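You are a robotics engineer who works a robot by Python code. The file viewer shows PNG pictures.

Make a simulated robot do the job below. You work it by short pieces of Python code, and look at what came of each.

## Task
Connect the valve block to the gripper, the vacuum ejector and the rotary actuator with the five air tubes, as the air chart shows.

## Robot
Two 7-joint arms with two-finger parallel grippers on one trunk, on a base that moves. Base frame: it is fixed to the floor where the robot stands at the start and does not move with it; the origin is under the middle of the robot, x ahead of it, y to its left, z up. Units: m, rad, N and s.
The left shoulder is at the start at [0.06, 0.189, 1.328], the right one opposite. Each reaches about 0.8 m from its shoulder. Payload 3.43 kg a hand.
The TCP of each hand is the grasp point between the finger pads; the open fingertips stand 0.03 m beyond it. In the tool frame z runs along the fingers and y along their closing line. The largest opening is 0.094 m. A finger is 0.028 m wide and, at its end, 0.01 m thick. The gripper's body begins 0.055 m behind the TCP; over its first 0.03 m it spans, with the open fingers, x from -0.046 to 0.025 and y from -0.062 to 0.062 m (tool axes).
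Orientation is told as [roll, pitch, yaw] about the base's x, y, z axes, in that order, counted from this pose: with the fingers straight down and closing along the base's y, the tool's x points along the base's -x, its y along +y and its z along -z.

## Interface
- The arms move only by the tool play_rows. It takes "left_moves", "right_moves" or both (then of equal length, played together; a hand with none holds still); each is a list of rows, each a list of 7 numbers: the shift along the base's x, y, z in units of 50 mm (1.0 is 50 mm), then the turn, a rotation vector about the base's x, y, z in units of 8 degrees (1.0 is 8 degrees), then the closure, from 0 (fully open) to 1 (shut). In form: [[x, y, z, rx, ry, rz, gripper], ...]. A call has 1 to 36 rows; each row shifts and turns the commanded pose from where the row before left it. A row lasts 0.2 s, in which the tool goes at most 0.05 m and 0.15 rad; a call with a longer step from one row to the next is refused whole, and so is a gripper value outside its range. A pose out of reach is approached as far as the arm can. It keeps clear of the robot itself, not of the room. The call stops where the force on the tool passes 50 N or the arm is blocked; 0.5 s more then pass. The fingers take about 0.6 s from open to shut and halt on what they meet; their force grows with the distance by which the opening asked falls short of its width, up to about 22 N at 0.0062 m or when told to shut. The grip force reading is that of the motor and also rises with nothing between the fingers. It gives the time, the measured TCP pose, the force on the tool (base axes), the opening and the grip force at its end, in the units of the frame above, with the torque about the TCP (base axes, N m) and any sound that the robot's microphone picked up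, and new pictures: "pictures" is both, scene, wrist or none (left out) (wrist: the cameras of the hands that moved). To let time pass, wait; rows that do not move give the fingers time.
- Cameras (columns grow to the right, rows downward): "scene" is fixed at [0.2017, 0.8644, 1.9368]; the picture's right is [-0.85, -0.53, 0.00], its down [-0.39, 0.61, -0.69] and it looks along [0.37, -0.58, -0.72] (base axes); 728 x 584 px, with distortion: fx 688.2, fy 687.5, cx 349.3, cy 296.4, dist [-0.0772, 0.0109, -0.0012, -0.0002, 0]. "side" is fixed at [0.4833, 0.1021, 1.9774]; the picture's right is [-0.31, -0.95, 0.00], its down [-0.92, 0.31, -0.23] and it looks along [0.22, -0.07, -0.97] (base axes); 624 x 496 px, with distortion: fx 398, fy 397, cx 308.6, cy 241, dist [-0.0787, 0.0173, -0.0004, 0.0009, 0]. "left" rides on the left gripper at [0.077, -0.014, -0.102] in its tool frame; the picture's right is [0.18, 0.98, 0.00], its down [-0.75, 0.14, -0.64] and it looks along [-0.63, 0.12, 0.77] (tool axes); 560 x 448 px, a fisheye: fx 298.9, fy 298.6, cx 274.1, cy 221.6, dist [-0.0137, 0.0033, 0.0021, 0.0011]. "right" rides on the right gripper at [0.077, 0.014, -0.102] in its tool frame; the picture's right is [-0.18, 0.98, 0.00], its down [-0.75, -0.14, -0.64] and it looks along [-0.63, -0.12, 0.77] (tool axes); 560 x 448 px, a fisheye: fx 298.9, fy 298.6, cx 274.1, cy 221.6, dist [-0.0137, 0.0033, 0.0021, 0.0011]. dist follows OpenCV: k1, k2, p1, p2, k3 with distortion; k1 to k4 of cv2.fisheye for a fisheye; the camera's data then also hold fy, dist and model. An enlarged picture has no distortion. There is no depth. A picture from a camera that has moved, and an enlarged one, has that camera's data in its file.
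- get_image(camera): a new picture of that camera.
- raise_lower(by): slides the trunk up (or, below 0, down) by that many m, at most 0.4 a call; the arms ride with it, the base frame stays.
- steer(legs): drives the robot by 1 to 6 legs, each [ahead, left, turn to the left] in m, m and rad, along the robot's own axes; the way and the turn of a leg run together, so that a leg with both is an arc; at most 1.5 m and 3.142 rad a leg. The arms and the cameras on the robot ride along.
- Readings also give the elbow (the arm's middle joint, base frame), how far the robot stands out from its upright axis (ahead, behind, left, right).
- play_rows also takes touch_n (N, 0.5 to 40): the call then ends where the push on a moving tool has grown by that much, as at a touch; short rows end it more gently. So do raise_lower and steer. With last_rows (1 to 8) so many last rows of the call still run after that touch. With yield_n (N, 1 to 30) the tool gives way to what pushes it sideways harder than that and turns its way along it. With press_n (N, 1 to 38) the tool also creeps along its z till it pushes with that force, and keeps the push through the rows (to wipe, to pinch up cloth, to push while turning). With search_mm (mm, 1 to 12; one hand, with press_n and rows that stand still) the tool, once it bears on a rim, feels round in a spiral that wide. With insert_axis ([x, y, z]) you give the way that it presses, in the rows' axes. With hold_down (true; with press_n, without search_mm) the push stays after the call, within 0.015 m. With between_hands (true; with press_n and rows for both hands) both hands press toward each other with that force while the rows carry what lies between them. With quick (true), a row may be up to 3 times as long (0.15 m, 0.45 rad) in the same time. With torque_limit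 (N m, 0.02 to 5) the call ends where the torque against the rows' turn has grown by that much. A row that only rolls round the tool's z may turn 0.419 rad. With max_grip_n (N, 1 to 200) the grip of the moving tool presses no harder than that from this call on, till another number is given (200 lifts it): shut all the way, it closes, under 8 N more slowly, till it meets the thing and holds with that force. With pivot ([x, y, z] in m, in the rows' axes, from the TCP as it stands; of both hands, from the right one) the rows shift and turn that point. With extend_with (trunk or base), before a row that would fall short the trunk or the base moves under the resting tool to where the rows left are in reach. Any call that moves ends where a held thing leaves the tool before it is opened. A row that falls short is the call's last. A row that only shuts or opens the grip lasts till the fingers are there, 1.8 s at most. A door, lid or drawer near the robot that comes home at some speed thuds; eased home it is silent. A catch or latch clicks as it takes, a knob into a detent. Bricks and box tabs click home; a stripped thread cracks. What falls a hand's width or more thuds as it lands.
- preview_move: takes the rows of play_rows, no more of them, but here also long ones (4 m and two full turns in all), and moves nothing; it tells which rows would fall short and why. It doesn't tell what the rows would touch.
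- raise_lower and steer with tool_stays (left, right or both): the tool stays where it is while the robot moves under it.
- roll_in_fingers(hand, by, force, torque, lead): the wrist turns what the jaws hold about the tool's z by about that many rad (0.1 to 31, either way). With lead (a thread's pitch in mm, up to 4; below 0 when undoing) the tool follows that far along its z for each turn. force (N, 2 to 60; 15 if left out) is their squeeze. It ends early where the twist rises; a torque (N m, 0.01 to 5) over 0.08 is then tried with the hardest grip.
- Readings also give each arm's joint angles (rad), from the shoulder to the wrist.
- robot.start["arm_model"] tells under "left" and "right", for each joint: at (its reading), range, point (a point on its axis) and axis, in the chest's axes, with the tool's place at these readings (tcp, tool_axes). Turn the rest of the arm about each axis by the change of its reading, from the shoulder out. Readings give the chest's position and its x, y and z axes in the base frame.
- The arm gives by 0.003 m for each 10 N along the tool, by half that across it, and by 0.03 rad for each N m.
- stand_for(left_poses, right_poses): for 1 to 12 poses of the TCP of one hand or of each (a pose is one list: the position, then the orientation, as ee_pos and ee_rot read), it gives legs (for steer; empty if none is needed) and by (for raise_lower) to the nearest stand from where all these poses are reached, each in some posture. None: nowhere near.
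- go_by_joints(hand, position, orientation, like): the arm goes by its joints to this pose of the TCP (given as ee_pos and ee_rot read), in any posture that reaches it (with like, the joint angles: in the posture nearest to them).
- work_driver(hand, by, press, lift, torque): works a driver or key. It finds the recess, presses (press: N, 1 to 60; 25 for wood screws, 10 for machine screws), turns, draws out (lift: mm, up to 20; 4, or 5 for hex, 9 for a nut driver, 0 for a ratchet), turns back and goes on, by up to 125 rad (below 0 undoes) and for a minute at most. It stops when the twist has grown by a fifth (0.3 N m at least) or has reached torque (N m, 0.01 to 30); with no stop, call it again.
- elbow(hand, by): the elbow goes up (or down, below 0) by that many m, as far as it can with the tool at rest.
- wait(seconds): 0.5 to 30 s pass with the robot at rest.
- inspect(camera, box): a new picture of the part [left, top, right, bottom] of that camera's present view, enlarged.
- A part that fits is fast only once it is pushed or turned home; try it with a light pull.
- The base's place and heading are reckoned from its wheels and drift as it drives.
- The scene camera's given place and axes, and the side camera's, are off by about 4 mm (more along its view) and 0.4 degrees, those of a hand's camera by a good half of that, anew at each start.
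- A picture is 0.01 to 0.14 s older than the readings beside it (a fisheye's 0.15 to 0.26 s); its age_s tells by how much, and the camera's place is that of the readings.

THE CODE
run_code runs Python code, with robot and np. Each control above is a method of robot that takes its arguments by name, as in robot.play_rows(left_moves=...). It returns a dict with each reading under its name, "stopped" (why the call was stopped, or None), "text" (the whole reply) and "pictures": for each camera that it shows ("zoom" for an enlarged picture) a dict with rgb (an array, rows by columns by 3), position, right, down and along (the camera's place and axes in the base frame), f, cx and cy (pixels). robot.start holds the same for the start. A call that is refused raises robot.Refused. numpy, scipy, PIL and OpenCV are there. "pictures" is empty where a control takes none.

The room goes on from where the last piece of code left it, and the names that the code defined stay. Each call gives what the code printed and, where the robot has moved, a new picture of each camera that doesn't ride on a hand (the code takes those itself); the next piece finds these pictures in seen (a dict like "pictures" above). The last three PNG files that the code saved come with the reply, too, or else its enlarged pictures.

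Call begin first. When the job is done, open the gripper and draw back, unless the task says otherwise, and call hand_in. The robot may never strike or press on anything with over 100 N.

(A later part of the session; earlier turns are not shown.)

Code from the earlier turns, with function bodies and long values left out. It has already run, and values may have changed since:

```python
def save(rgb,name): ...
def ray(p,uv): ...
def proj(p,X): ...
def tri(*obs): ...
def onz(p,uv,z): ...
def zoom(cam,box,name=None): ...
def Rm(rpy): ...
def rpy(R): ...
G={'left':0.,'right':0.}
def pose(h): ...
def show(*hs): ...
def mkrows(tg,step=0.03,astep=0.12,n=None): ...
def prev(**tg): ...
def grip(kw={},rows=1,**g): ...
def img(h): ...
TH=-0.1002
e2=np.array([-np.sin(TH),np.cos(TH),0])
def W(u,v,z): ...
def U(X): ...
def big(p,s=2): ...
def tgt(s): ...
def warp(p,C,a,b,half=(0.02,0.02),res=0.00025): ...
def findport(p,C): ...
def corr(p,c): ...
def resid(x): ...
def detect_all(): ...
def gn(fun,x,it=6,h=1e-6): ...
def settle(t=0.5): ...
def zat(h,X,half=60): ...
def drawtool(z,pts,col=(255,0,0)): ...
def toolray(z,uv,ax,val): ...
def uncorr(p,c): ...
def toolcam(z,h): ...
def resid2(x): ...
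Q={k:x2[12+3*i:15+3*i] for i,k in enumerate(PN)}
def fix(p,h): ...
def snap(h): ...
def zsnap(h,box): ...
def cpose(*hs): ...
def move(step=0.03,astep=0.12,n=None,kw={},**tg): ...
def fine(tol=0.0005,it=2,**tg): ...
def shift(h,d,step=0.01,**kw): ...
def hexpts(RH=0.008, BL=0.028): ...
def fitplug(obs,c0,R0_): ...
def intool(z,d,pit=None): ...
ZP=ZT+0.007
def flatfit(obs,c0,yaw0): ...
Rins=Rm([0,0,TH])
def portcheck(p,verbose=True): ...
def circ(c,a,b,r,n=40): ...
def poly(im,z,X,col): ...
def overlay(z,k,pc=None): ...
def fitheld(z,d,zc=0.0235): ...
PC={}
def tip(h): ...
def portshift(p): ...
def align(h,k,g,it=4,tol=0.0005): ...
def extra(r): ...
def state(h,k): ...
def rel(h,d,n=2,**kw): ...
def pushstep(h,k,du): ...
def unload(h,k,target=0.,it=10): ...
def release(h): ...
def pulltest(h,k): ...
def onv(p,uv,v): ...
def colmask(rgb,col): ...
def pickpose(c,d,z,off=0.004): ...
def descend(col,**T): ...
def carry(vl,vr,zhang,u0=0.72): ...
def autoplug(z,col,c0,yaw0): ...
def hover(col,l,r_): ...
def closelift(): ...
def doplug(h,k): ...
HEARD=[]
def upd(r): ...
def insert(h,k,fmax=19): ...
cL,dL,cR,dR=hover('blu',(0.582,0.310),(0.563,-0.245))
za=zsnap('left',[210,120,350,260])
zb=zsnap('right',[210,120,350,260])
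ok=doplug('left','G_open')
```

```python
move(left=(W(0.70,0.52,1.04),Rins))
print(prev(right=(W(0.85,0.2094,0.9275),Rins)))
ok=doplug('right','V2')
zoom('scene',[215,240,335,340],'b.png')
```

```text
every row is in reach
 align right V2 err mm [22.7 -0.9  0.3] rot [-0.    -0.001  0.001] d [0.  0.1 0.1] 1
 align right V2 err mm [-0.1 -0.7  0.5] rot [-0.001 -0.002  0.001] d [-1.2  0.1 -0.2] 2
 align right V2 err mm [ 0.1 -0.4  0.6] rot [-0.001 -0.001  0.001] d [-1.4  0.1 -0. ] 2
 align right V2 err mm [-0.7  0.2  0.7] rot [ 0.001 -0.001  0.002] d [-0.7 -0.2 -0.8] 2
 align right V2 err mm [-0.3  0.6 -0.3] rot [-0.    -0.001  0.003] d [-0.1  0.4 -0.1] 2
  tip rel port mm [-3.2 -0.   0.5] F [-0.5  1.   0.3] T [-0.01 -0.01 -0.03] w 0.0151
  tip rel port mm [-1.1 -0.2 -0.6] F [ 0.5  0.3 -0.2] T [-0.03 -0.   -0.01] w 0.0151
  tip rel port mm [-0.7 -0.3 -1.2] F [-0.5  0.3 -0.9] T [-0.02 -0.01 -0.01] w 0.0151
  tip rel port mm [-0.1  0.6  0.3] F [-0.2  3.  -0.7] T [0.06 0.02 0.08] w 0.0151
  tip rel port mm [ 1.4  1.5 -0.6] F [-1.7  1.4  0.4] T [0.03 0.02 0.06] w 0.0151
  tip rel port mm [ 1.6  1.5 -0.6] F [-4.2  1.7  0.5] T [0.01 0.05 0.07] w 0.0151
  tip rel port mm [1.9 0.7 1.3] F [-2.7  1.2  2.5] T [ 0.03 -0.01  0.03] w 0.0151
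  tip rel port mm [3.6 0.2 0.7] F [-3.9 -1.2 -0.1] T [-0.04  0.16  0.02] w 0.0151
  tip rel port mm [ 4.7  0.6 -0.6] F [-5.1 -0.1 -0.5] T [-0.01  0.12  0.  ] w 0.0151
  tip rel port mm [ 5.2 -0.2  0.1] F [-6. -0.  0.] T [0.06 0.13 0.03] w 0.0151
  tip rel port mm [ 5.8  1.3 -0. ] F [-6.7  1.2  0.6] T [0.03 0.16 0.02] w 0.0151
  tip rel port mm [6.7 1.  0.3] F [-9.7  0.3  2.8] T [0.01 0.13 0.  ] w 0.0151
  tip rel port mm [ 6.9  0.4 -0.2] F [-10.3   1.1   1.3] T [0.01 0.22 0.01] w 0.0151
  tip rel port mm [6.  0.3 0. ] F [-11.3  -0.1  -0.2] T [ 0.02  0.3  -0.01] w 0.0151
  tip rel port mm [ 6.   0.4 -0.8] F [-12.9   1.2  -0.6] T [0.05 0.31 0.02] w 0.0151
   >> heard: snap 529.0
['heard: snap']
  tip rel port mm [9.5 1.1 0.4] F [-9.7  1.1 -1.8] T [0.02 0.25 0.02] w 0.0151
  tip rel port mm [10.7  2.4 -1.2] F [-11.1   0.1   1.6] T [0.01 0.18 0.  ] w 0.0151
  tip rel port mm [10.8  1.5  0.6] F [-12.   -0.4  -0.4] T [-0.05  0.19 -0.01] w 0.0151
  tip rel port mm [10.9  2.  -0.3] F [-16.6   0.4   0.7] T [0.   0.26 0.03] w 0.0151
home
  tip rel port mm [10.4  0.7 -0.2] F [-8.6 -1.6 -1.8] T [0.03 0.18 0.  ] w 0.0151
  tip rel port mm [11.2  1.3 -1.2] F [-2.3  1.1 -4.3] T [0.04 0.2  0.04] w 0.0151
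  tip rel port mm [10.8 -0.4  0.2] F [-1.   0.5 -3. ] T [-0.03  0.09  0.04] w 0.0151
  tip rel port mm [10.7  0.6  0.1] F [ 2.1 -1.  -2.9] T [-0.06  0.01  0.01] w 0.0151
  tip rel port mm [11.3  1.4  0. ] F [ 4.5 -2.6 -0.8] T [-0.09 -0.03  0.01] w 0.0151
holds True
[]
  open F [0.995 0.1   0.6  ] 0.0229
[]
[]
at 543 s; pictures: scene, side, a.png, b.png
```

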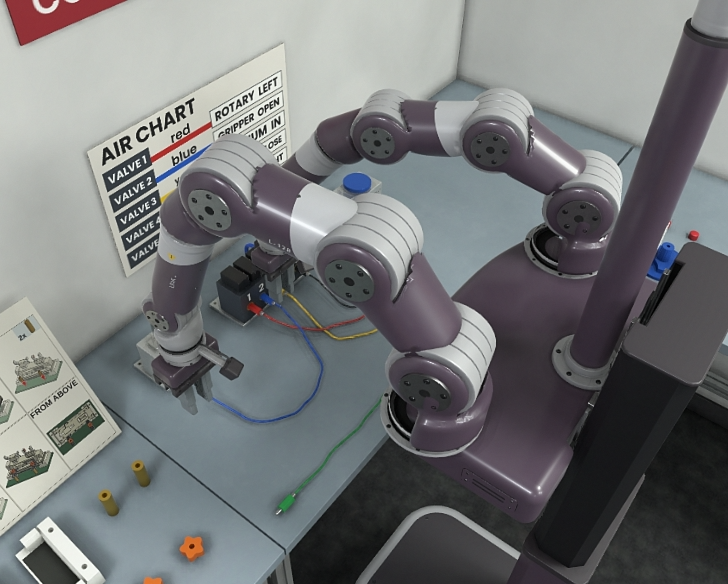

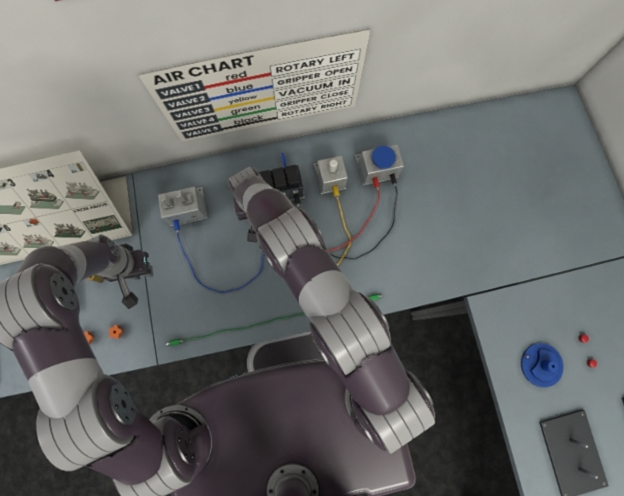

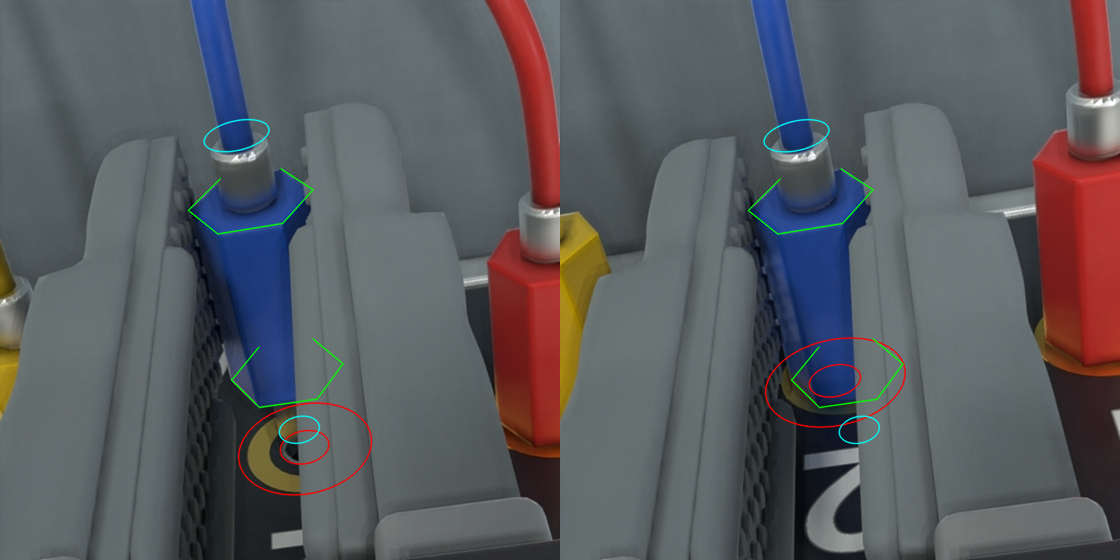

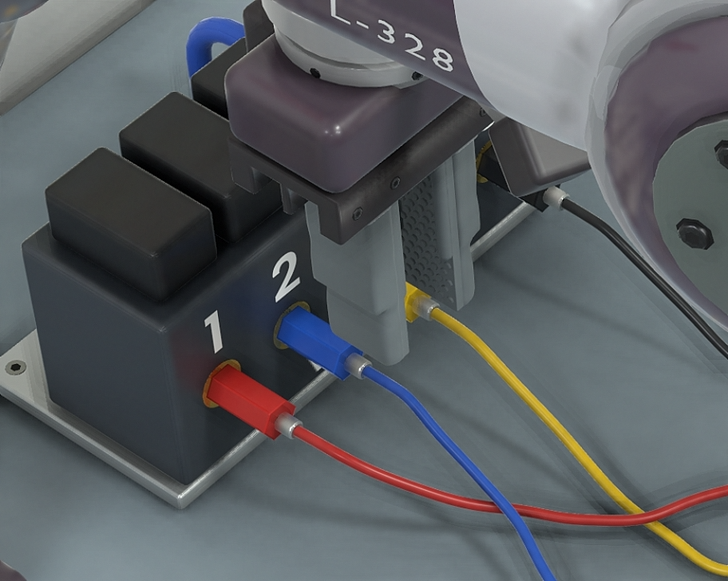

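```python
move(right=(W(0.72,0.12,1.03),Rins))
def smove(**tg):
    t=prev(**tg)
    if 'every row' not in t: print(t);raise RuntimeError('reach')
    return move(**tg)
G['left']=G['right']=0.66
l,r_=(0.525,0.512),(0.526,-0.047)
smove(left=(W(0.60,0.51,1.0),Rm([0,0,TH+0.8])),right=(W(0.62,-0.03,1.0),Rm([0,0,TH-0.8])))
smove(left=(W(l[0],l[1]+0.014,0.94),Rm([0,0,TH+np.pi/2])),right=(W(r_[0],r_[1]-0.014,0.94),Rm([0,0,TH-np.pi/2])))
cpose('left','right');show()
za=zat('left',W(*l,ZP),70);zb=zat('right',W(*r_,ZP),70)
cL,dL,i1=autoplug(za,'grn',None,TH+np.pi/2);cR,dR,i2=autoplug(zb,'grn',None,TH-np.pi/2)
save(np.hstack([i1,i2]),'a.png');save(np.hstack([snap('left')['rgb'],snap('right')['rgb']]),'b.png')
print(prev(left=pickpose(cL,dL,0.888,0.011),right=pickpose(cR,dR,0.888,0.007)))
```

```text
left pos [0.5746 0.471  0.9417] rot [-0.0011 -0.0011  1.4744] F [-0.2 -1.1 -0.5] T [0.02 0.02 0.  ] w 0.0316 gf 0.1 q [0.48 0.18 1.48 1.47 0.42 0.   0.68]
right pos [ 0.52   -0.1156  0.9398] rot [-0.0047  0.0058 -1.6728] F [0.7 0.6 0.3] T [0.03 0.01 0.03] w 0.032 gf 0.0 q [ 0.5   0.51  1.03  1.76 -0.02 -0.15  1.09]
 stopped None chest [0.291, 0.2089, 1.3088] t 550.3
plug grn [0.5231 0.5154 0.8665] yaw 1.482 grow 3.0 err 1.4
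plug grn [ 0.5273 -0.0469  0.8665] yaw -1.683 grow 2.0 err 1.0
every row is in reach
at 550 s; pictures: scene, side, a.png, b.png
```

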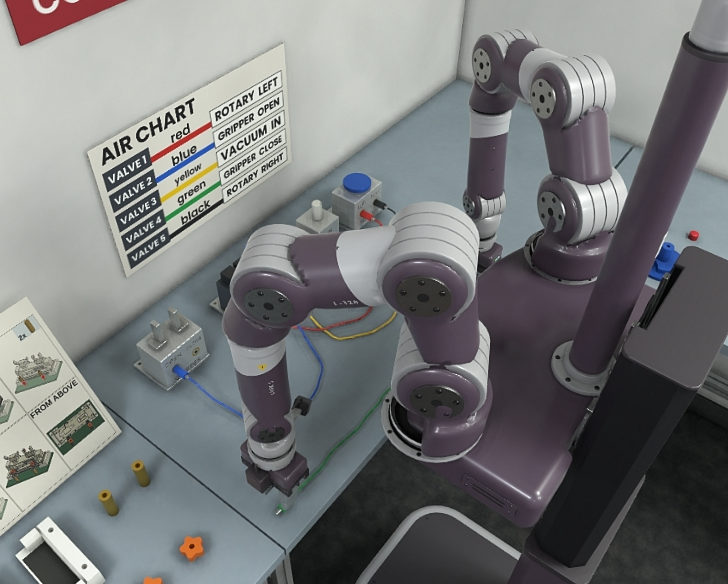

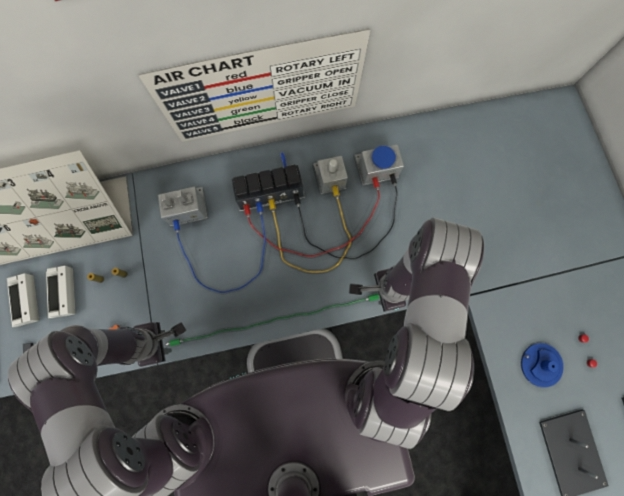

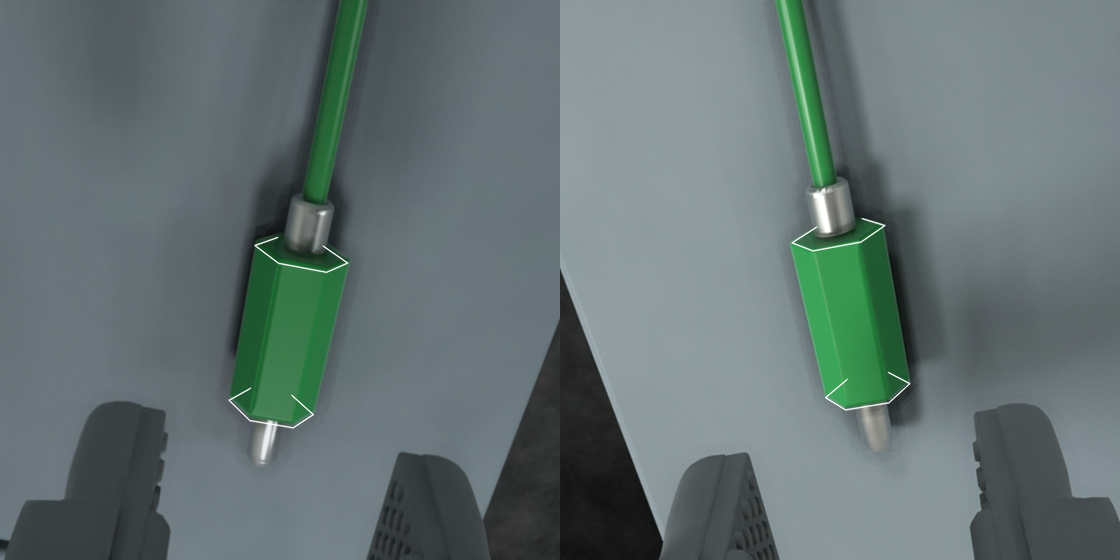

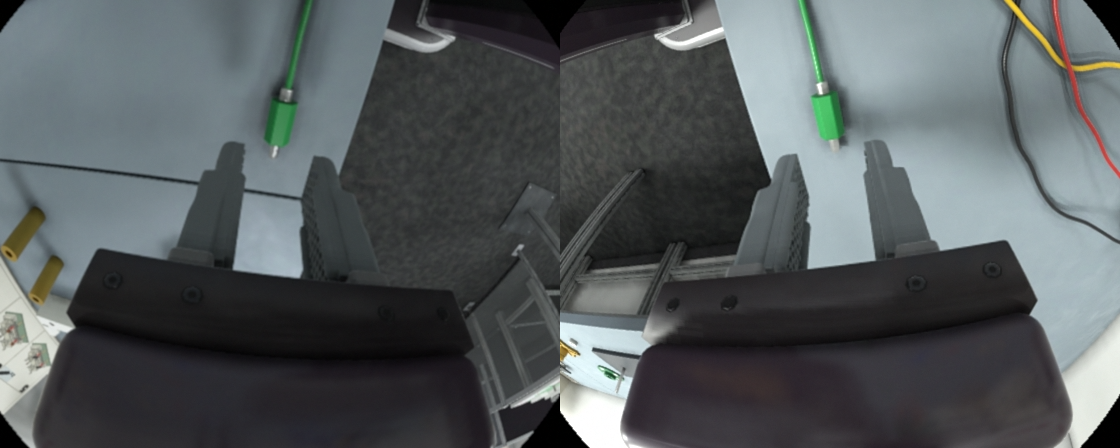

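```python
descend('grn',left=(cL,dL,0.011),right=(cR,dR,0.007))
ok=closelift();print(ok)
za=zsnap('left',[210,120,350,260]);zb=zsnap('right',[210,120,350,260]);save(np.hstack([za['rgb'],zb['rgb']]),'b.png')
```

```text
plug grn [0.5288 0.5137 0.8665] yaw 1.478 grow 23.6 err 8.9
left True z 0.8899 plug in tool [-0.01   -0.0048  0.0234] rot [ 0.0029 -0.001   1.4784]
plug grn [ 0.5267 -0.0473  0.8665] yaw -1.689 grow 5.5 err 3.6
right True z 0.8905 plug in tool [-0.0074 -0.0011  0.024 ] rot [ 0.0022 -0.0035 -1.6808]
left pos [0.5697 0.4484 0.9023] rot [ 0.003 -0.003  1.478] F [-0.5 -0.1 -0.2] T [ 0.    0.02 -0.03] w 0.0149 gf 22.2 q [ 0.38  0.26  1.64  1.25  0.16 -0.02  1.04]
right pos [ 0.5235 -0.0905  0.9038] rot [-0.004 -0.001 -1.682] F [-0.4 -0.1  0.4] T [ 0.01  0.02 -0.01] w 0.0149 gf 22.5 q [ 0.39  0.65  1.08  1.65  0.01 -0.23  1.17]
 stopped None chest [0.2907, 0.2084, 1.3106] t 564.5
True
at 565 s; hardest force stop 76 N; pictures: scene, side, a.png, b.png
```

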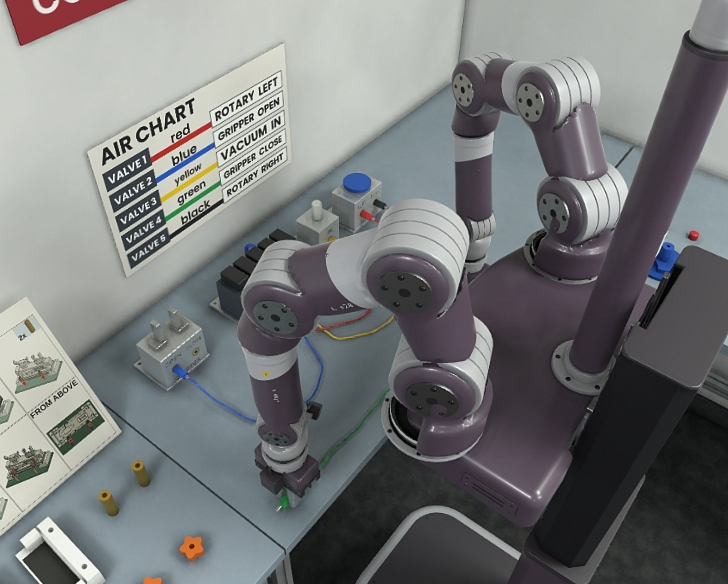

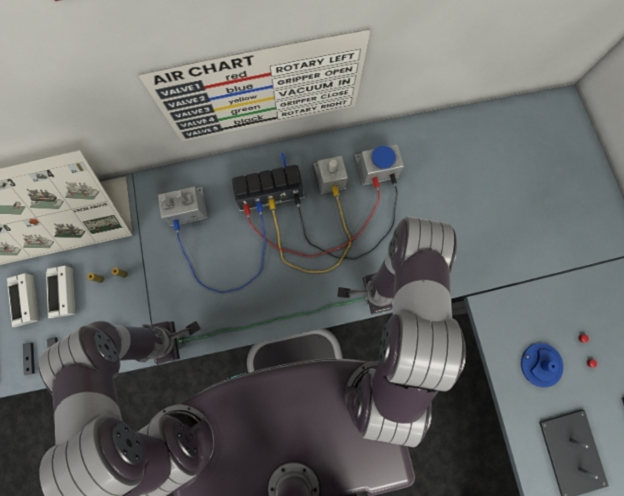

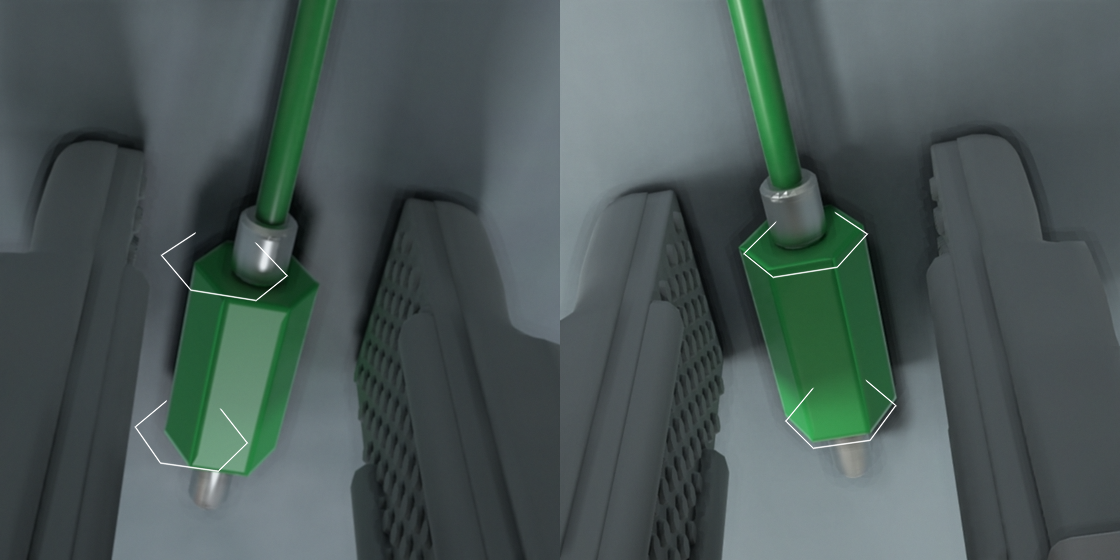

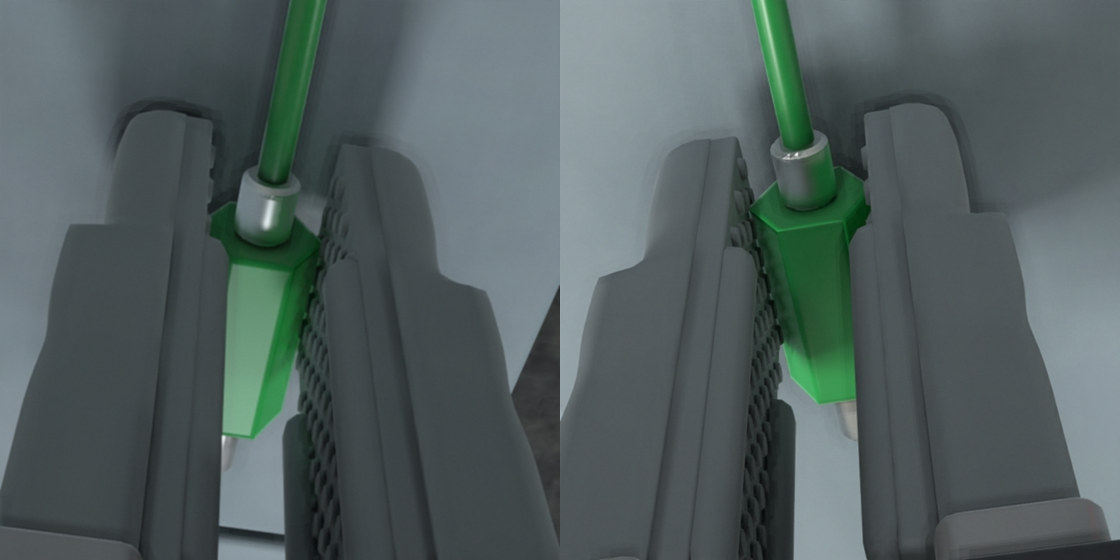

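```python
PC['left']=fitheld(za,dict(atm=(229,262),atp=(295,269),btp=(252,438),asp=(320,241),aum=(231,201)))
PC['right']=fitheld(zb,dict(atm=(217,231),atp=(283,221),btm=(257,403),asm=(191,210),aup=(279,167)))
r=move(left=(pose('left')[0]+W(0.015,-0.001,0.04),None),right=(pose('right')[0]+W(0.015,0.001,0.04),None),step=0.004);print(extra(r))
r=move(left=(pose('left')[0]+W(0.03,-0.003,0.05),None),right=(pose('right')[0]+W(0.03,0.003,0.05),None),step=0.007);print(extra(r));show()
print(carry(Q['G_close']@e2,Q['V4']@e2,1.115))
za=zsnap('left',[210,120,350,260]);zb=zsnap('right',[210,120,350,260]);save(np.hstack([overlay(za,'G_close',PC['left']),overlay(zb,'V4',PC['right'])]),'a.png')
save(np.hstack([snap('left')['rgb'],snap('right')['rgb']]),'b.png')
```

```text
held [-0.0107 -0.     -0.03  ] [ 0.5 -2.4 -0.5 -0.1  0.2  0.6  2.4  2.1 -2.6  0.2]
held [-0.0067 -0.0002  0.0024] [ 0.4  0.6 -0.7  0.1  2.1  2.5 -3.1 -1.9  1.4 -0.7]
['stops so far: 1, the hardest at 76 N']
['stops so far: 1, the hardest at 76 N']
left pos [0.6153 0.4392 0.993 ] rot [ 0.003 -0.003  1.478] F [-0.6 -1.1 -0.7] T [ 0.01 -0.02  0.  ] w 0.0149 gf 21.9 q [ 0.3   0.36  1.04  1.74  0.27 -0.01  1.01]
right pos [ 0.5668 -0.0908  0.9929] rot [-0.002 -0.002 -1.683] F [ 0.9  0.2 -0.6] T [ 0.04  0.02 -0.03] w 0.0149 gf 21.5 q [ 0.32  0.48  0.88  1.83  0.05 -0.04  1.21]
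 stopped None chest [0.2918, 0.2086, 1.3288] t 569.2
left pos [0.8306 0.3157 0.9249] rot [ 0.0023  0.0021 -0.1   ] F [ 0.1 -0.4  0.3] T [-0.03 -0.01  0.01] w 0.0149 gf 22.4 q [-0.06  1.36  0.01  1.33 -0.01  0.44  0.07]
right pos [0.8057 0.0566 0.9268] rot [ 0.004   0.0004 -0.0978] F [ 0.4 -0.9 -0.9] T [ 0.01  0.04 -0.01] w 0.0149 gf 21.7 q [-0.19  1.16  0.5   0.92  0.    0.56  0.18]
 stopped None chest [0.2929, 0.2074, 1.3292] t 581.5
True
at 582 s; pictures: scene, side, a.png, b.png
```

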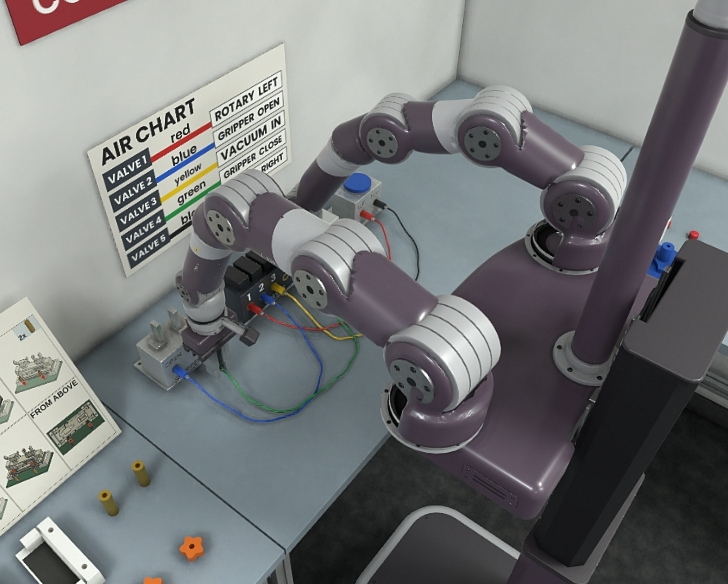

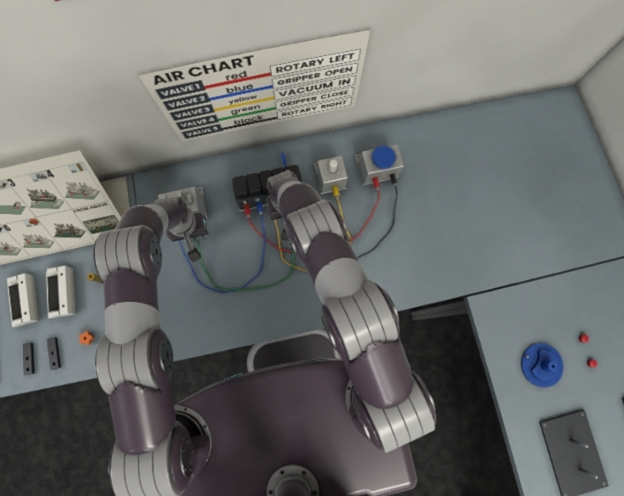

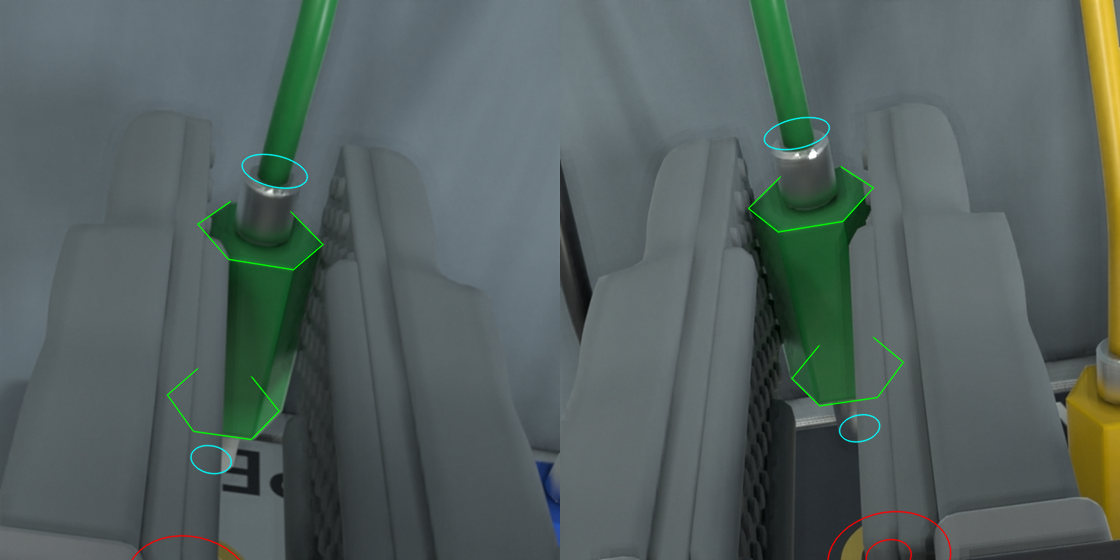

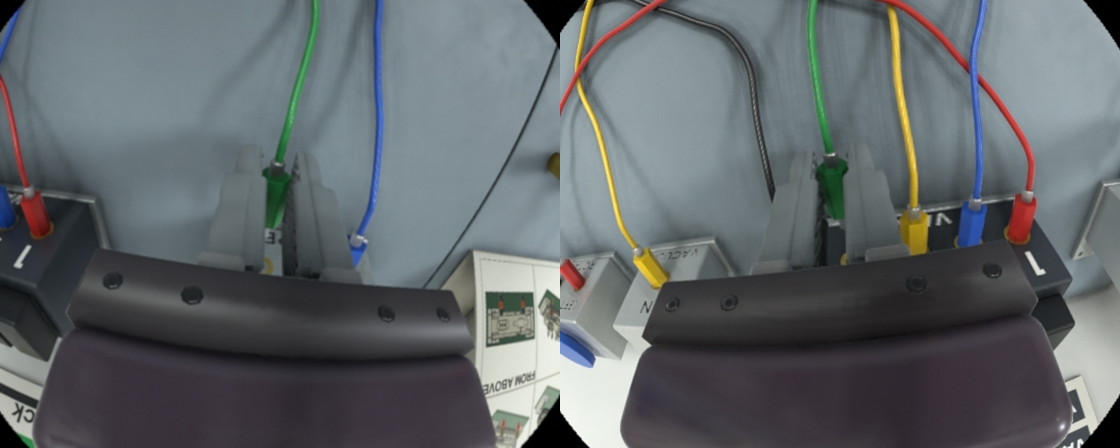

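```python
for k in Q: Q[k]=Q[k]+W(-0.0007,0.0007,-0.0002)
def extra(r):
    return [l for l in r['text'].split('\n') if not l.startswith(('left_','right_','chest','clock','robot x','stands','trunk','left joints','right joints','stops so far: 1, the hardest at 76'))]
ok=doplug('left','G_close')
zoom('scene',[120,290,260,420],'b.png')
```

```text
align left G_close err mm [19.8  1.3  2.4] rot [-0.003 -0.002 -0.   ] d [0. 0. 0.] 0
 align left G_close err mm [ 0.3 -0.4 -1.6] rot [-0.005 -0.002 -0.001] d [0. 0. 0.] 0
 align left G_close err mm [-0.3 -0.1  1.5] rot [-0.005 -0.001 -0.001] d [0. 0. 0.] 0
 align left G_close err mm [-1.5  0.8  1. ] rot [-0.005 -0.003 -0.002] d [0. 0. 0.] 0
 align left G_close err mm [ 1.  -1.1 -1.8] rot [-0.006 -0.002 -0.002] d [0. 0. 0.] 0
  tip rel port mm [-3.4 -0.1  0.8] F [-0.3  0.2  0.1] T [-0.02 -0.02  0.02] w 0.0149
  tip rel port mm [-2.9  0.5 -0.1] F [ 0.2 -1.2 -0.1] T [0. 0. 0.] w 0.0149
  tip rel port mm [-1.3 -0.7 -0.8] F [ 0.4  0.  -0.1] T [-0.01 -0.    0.  ] w 0.0149
  tip rel port mm [-1.3 -0.7 -0.7] F [-0.7  1.2 -0.1] T [0.03 0.02 0.02] w 0.0149
  tip rel port mm [1.4 0.3 0.2] F [-1.7  1.4  0.5] T [ 0.   -0.02  0.07] w 0.0149
  tip rel port mm [ 1.6 -0.6  0.8] F [-2.7  0.2 -2.9] T [-0.01  0.13 -0.03] w 0.0149
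  tip rel port mm [ 2.9  0.5 -1.2] F [-3.8 -0.4  0.4] T [0.03 0.05 0.02] w 0.0149
  tip rel port mm [3.4 0.4 0.7] F [-4.3  1.1  2.2] T [0.06 0.03 0.04] w 0.0149
  tip rel port mm [ 5.5 -0.7  0.8] F [-5.1 -1.6  0.4] T [-0.02  0.09 -0.03] w 0.0149
  tip rel port mm [ 5.9 -0.7  0.8] F [-6.7 -0.6  1.1] T [-0.03  0.11  0.  ] w 0.0149
  tip rel port mm [ 6.7 -0.5  0.3] F [-7.4  2.8  1. ] T [0.05 0.09 0.05] w 0.0149
  tip rel port mm [ 5.4 -1.  -0.3] F [-8.1  0.6  0.2] T [0.04 0.2  0.03] w 0.0149
  tip rel port mm [ 6.3 -0.5  1.2] F [-9.4 -0.6 -0.3] T [-0.04  0.23 -0.02] w 0.0149
  tip rel port mm [ 7.1 -0.3  0.7] F [-11.7   0.4   2. ] T [0.01 0.17 0.02] w 0.0149
  tip rel port mm [ 6.8 -0.2  0.1] F [-12.9  -1.1   0.7] T [-0.02  0.31 -0.04] w 0.0149
  tip rel port mm [10.   0.2  0.3] F [-9.2  1.3 -1.6] T [0.03 0.18 0.01] w 0.0149
   >> heard: snap 604.9
['heard: snap']
  tip rel port mm [11.3 -0.2 -0.3] F [-10.5  -0.2   0.2] T [0.03 0.18 0.  ] w 0.0149
  tip rel port mm [11.4 -0.3 -0.3] F [-12.9   0.8   3.5] T [-0.    0.2   0.03] w 0.0149
  tip rel port mm [12.7  0.2  1.4] F [-13.6   0.8   1.2] T [0.03 0.26 0.02] w 0.0149
  tip rel port mm [11.5 -1.4  0.4] F [-18.    1.5   1.9] T [0.02 0.34 0.01] w 0.0149
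home
  tip rel port mm [11.9 -0.   2.3] F [-10.4  -0.3  -1.5] T [0.01 0.3  0.  ] w 0.0149
  tip rel port mm [11.9 -0.1 -0. ] F [-5.1 -0.3 -4.1] T [ 0.    0.29 -0.03] w 0.0149
  tip rel port mm [12.2  0.3  0.3] F [ 0.5 -0.9 -3.6] T [-0.03  0.11 -0.02] w 0.0149
  tip rel port mm [12.1  1.5  0. ] F [ 2.9 -0.6 -3.3] T [0.01 0.03 0.02] w 0.0149
  tip rel port mm [11.6 -0.3  0.4] F [ 6.6  0.1 -5. ] T [ 0.    0.   -0.02] w 0.0149
holds True
[]
  open F [ 0.229  -0.2785 -0.2   ] 0.0231
[]
[]
at 619 s; pictures: scene, side, a.png, b.png
```

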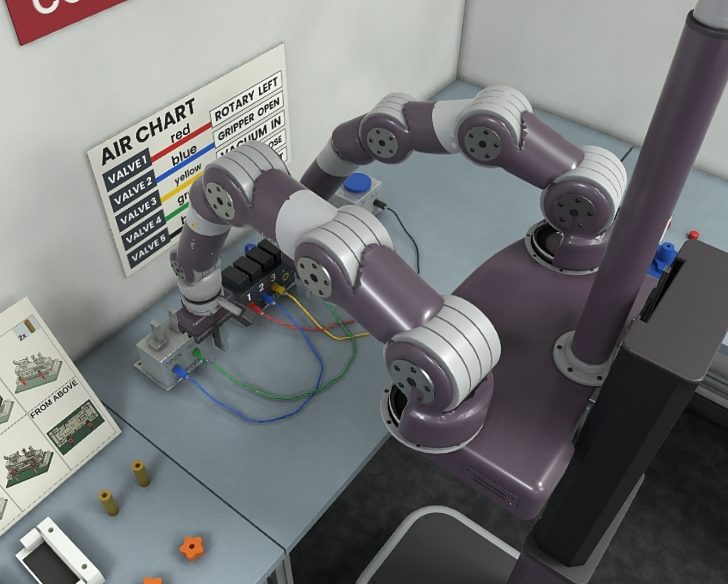

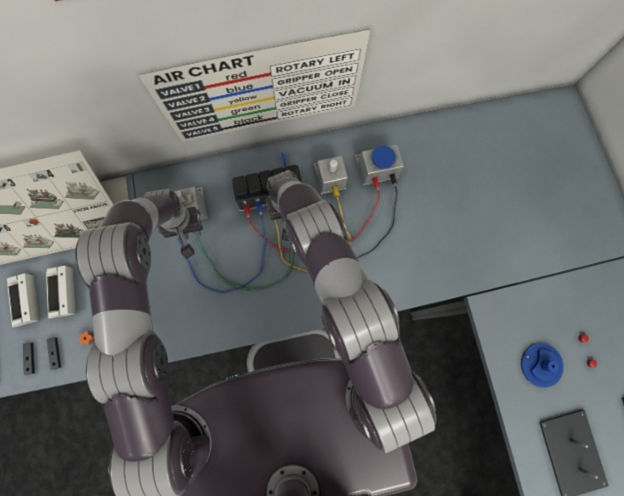

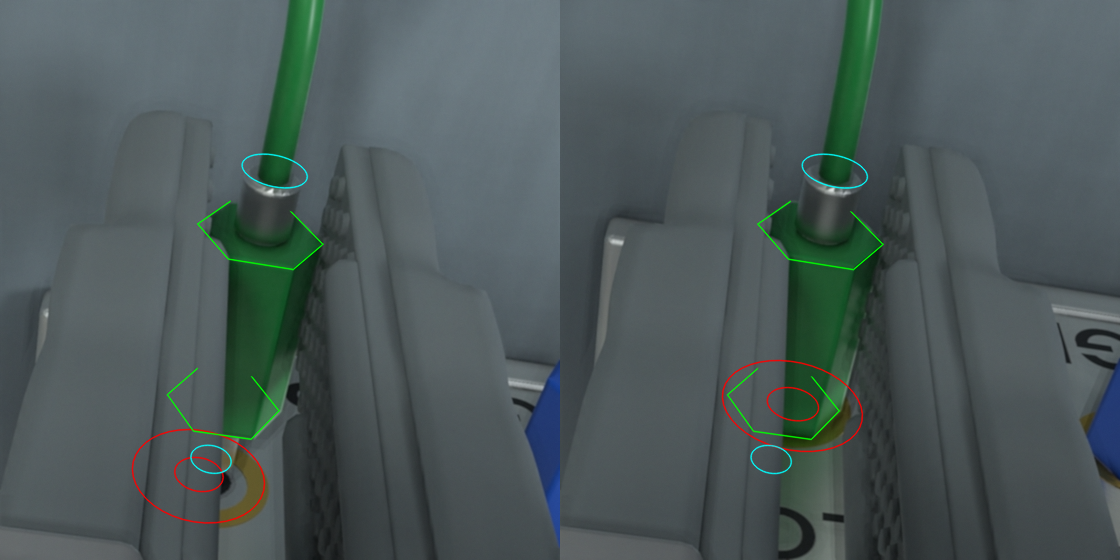

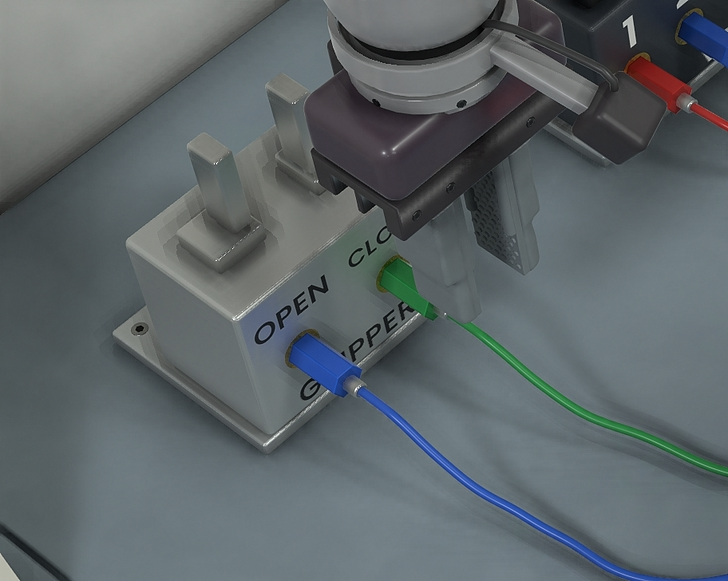

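```python
move(left=(W(0.70,0.52,1.04),Rins))
print(prev(right=(W(0.85,0.138,0.9275),Rins)))
ok=doplug('right','V4')
zoom('scene',[215,240,335,340],'b.png')
```

```text
every row is in reach
 align right V4 err mm [23.1  0.7  0.3] rot [-0.004 -0.    -0.002] d [0. 0. 0.] 0
 align right V4 err mm [-0.2  0.5  0.9] rot [-0.003  0.002 -0.001] d [0. 0. 0.] 0
 align right V4 err mm [0.9 0.2 0.6] rot [-0.004 -0.001 -0.002] d [0. 0. 0.] 0
 align right V4 err mm [-0.7  0.5 -1.8] rot [-0.003 -0.    -0.001] d [0. 0. 0.] 0
 align right V4 err mm [-0.7  0.7 -0.4] rot [-0.002 -0.001 -0.001] d [0. 0. 0.] 0
  tip rel port mm [-1.  -0.5 -0.8] F [ 0.1 -1.2  0.4] T [ 0.04 -0.01  0.  ] w 0.0149
  tip rel port mm [-1.7 -1.   0.7] F [-0.3  0.4 -0.1] T [ 0.03 -0.01  0.01] w 0.0149
  tip rel port mm [ 0.6 -1.3 -0.9] F [-0.1  0.1  1. ] T [-0.01 -0.02  0.01] w 0.0149
  tip rel port mm [ 0.8 -1.3 -0.8] F [-2.5  2.3  0.2] T [0.03 0.01 0.1 ] w 0.0149
  tip rel port mm [1.4 0.1 1.3] F [-2.5  1.6  1.6] T [0.04 0.   0.09] w 0.0149
  tip rel port mm [ 2.3 -0.7 -0.1] F [-3.2  1.7  0.6] T [-0.    0.04  0.04] w 0.0149
  tip rel port mm [ 4.8  0.2 -0.7] F [-3.3  1.   0.4] T [-0.02  0.04  0.07] w 0.0149
  tip rel port mm [ 4.9  0.2 -0.7] F [-4.3  1.2  1. ] T [0.   0.07 0.06] w 0.0149
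  tip rel port mm [ 5.  -0.   0.9] F [-6.   2.9  1. ] T [0.05 0.08 0.09] w 0.0149
  tip rel port mm [ 5.5 -0.5 -0.1] F [-6.8  1.4  2.7] T [0.04 0.04 0.07] w 0.0149
  tip rel port mm [ 6.9  0.2 -0.7] F [-8.7  0.4  3.4] T [-0.04  0.17  0.02] w 0.0149
  tip rel port mm [6.2 1.  0.2] F [-9.1  0.4  1.2] T [-0.04  0.19  0.02] w 0.0149
  tip rel port mm [ 6.2  0.1 -0.1] F [-10.9   1.2   0.6] T [-0.03  0.26  0.03] w 0.0149
  tip rel port mm [6.8 1.  0.6] F [-12.8   0.3   0.9] T [-0.02  0.26 -0.01] w 0.0149
   >> heard: snap 642.9
['heard: snap']
  tip rel port mm [ 9.2  0.2 -0.3] F [-9.8 -0.5  1.3] T [ 0.    0.15 -0.03] w 0.0149
  tip rel port mm [10.9  1.3  0.7] F [-10.2  -0.6  -1.5] T [-0.05  0.27 -0.02] w 0.0149
  tip rel port mm [11.4 -0.2 -0.1] F [-11.2  -0.2   1.3] T [-0.01  0.25 -0.03] w 0.0149
  tip rel port mm [11.5 -0.2 -0. ] F [-12.2  -0.2   1.3] T [ 0.    0.29 -0.01] w 0.0149
  tip rel port mm [10.9 -0.3 -0.2] F [-14.8   0.2  -0.3] T [ 0.01  0.33 -0.01] w 0.0149
home
  tip rel port mm [11.7 -0.8  0. ] F [-7.3 -0.9 -1.7] T [-0.03  0.26 -0.06] w 0.0149
  tip rel port mm [10.6  0.2 -0.2] F [-3.5  1.4 -3.7] T [0.06 0.24 0.01] w 0.0149
  tip rel port mm [11.8  1.2  0.4] F [ 1.3 -1.6 -5.5] T [-0.05  0.13 -0.03] w 0.0149
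  tip rel port mm [11.8 -0.1 -0.6] F [ 0.5  1.6 -2.8] T [0.03 0.09 0.  ] w 0.0149
  tip rel port mm [10.5  0.6  1.2] F [ 5.6  1.9 -3.6] T [0.05 0.01 0.03] w 0.0149
holds True
[]
  open F [0.199 0.02  0.   ] 0.0231
[]
[]
at 658 s; pictures: scene, side, a.png, b.png
```

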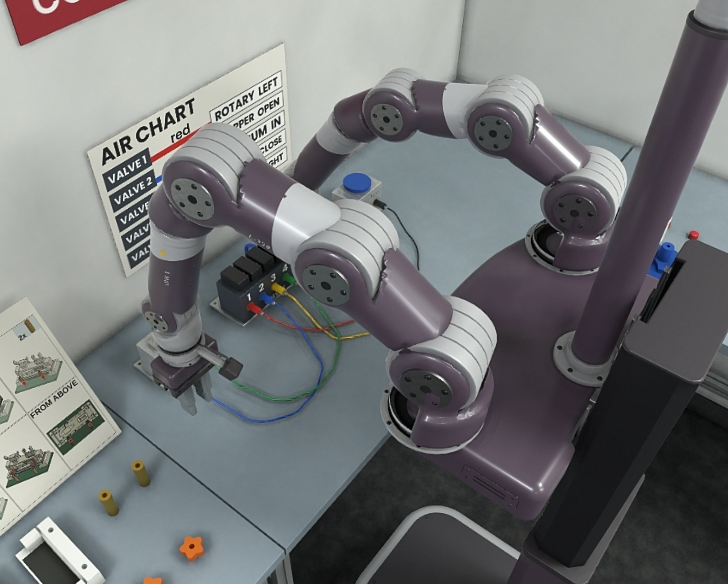

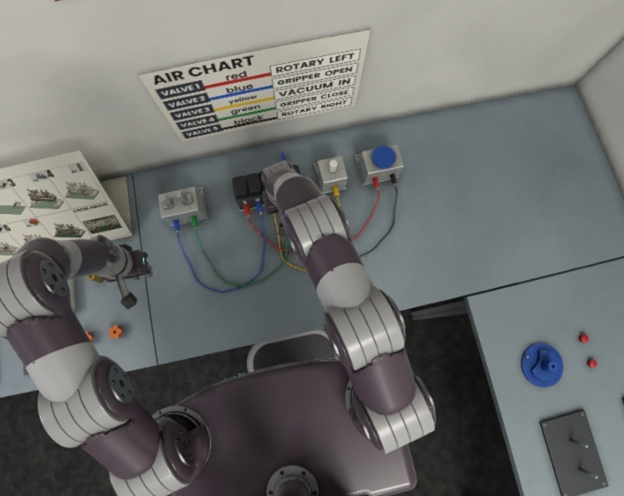

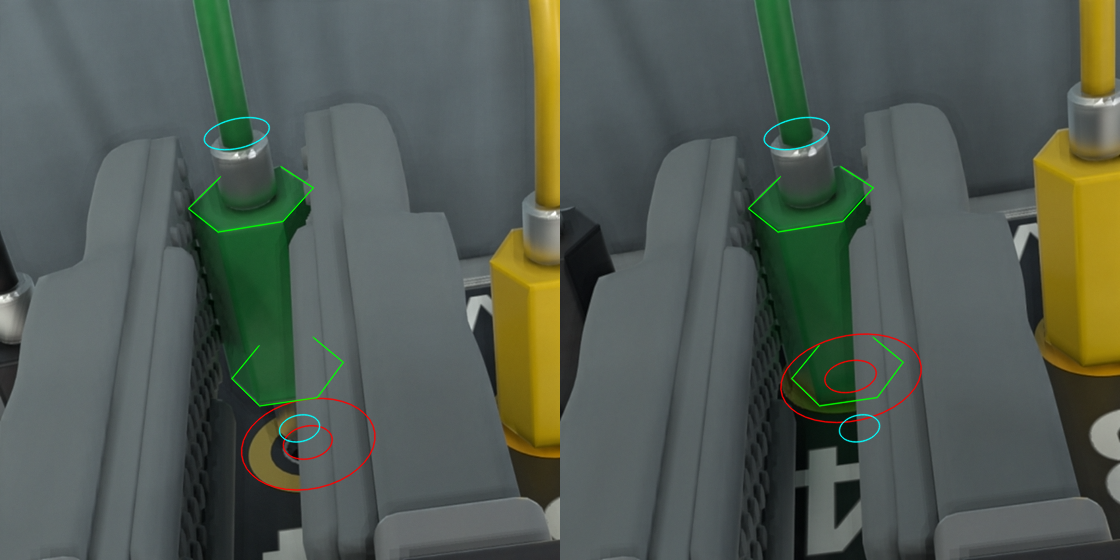

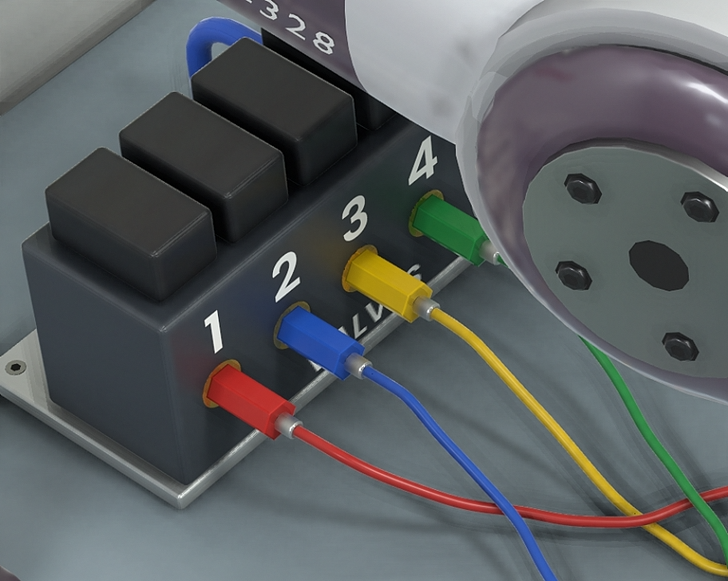

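```python
move(right=(W(0.79,0.174,1.01),Rins));grip(left=0,right=0);settle()
zv=zat('right',W(0.84,0.174,0.904),100)
smove(left=(W(0.62,0.45,1.15),Rins),right=(W(0.62,0.03,1.15),Rins))
r=upd(robot.steer(legs=[[-0.22,0.0,0.0]]));print(extra(r));settle(5);show()
save(zv['rgb'],'c.png')
zoom('scene',[215,165,415,335],'a.png');zoom('side',[150,140,420,310],'b.png');print(HEARD)
```

```text
[]
left pos [0.4414 0.4048 1.1531] rot [ 0.003 -0.002 -0.099] F [-0.3 -1.1  0.3] T [-0.01  0.03 -0.04] w 0.094 gf 0.0 q [ 0.08  0.36  0.15  2.28 -0.01  0.35 -0.07]
right pos [ 0.4013 -0.0104  1.152 ] rot [ 0.003  0.005 -0.108] F [0.1 0.1 0.1] T [0.01 0.01 0.01] w 0.0941 gf 0.1 q [ 0.06  0.03  0.72  1.91  0.01  0.48 -0.06]
 stopped None chest [0.0714, 0.2298, 1.3294] t 669.9
[(491.2, 'heard: snap'), (529.0, 'heard: snap'), (604.9, 'heard: snap'), (642.9, 'heard: snap')]
at 670 s; pictures: scene, side, c.png, a.png, b.png
```

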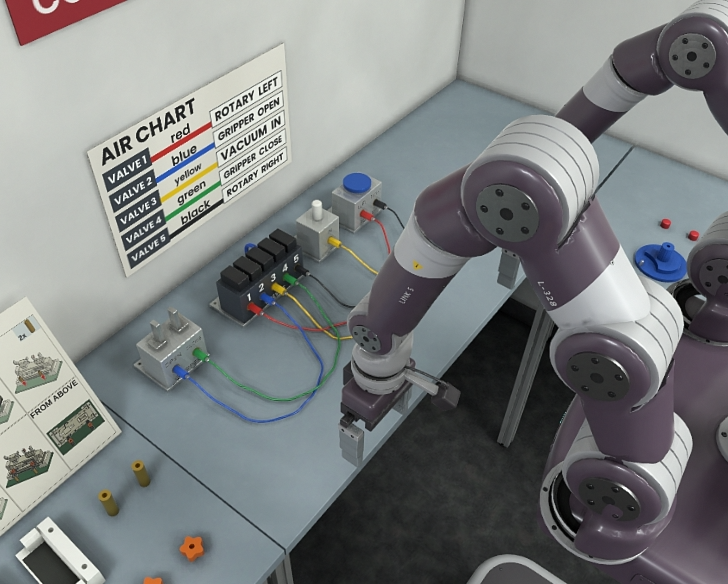

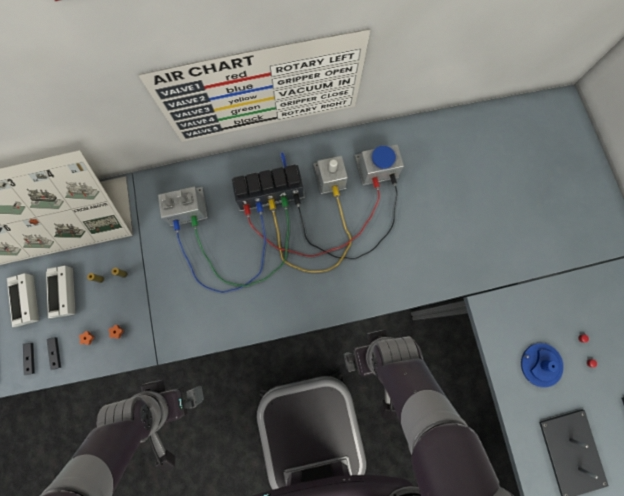

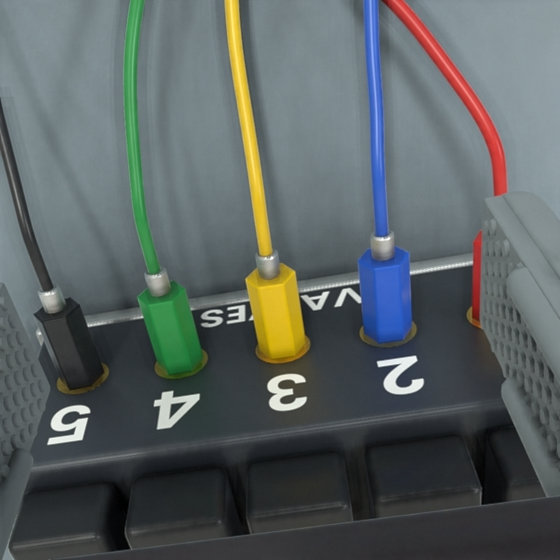

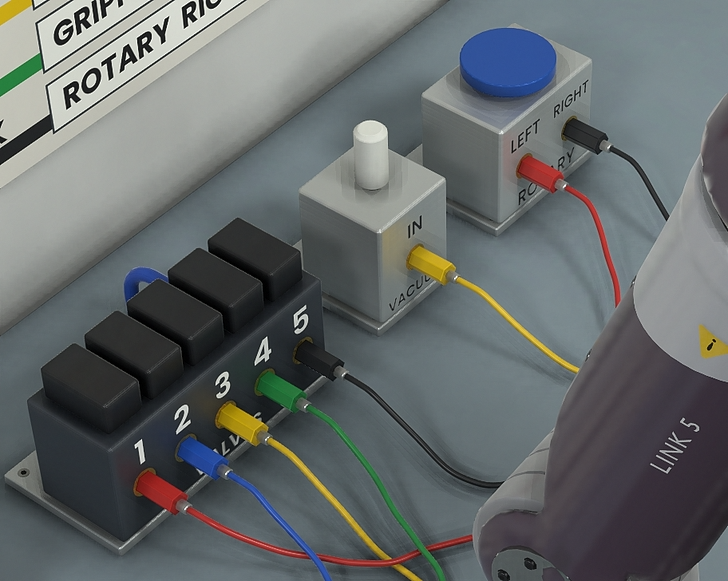

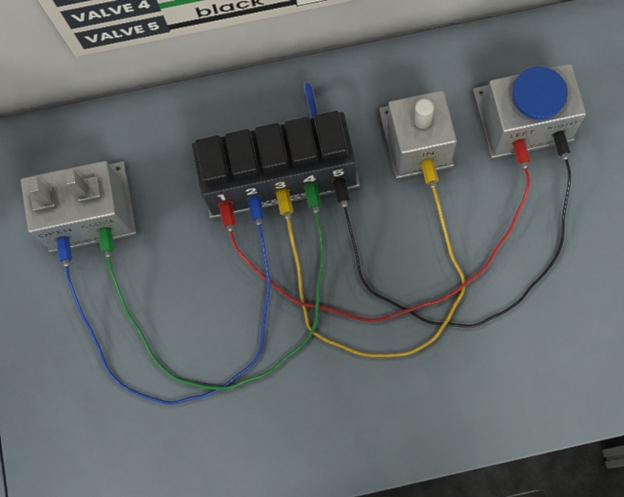

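Request:
hand_in()

```text
Handed in.
```

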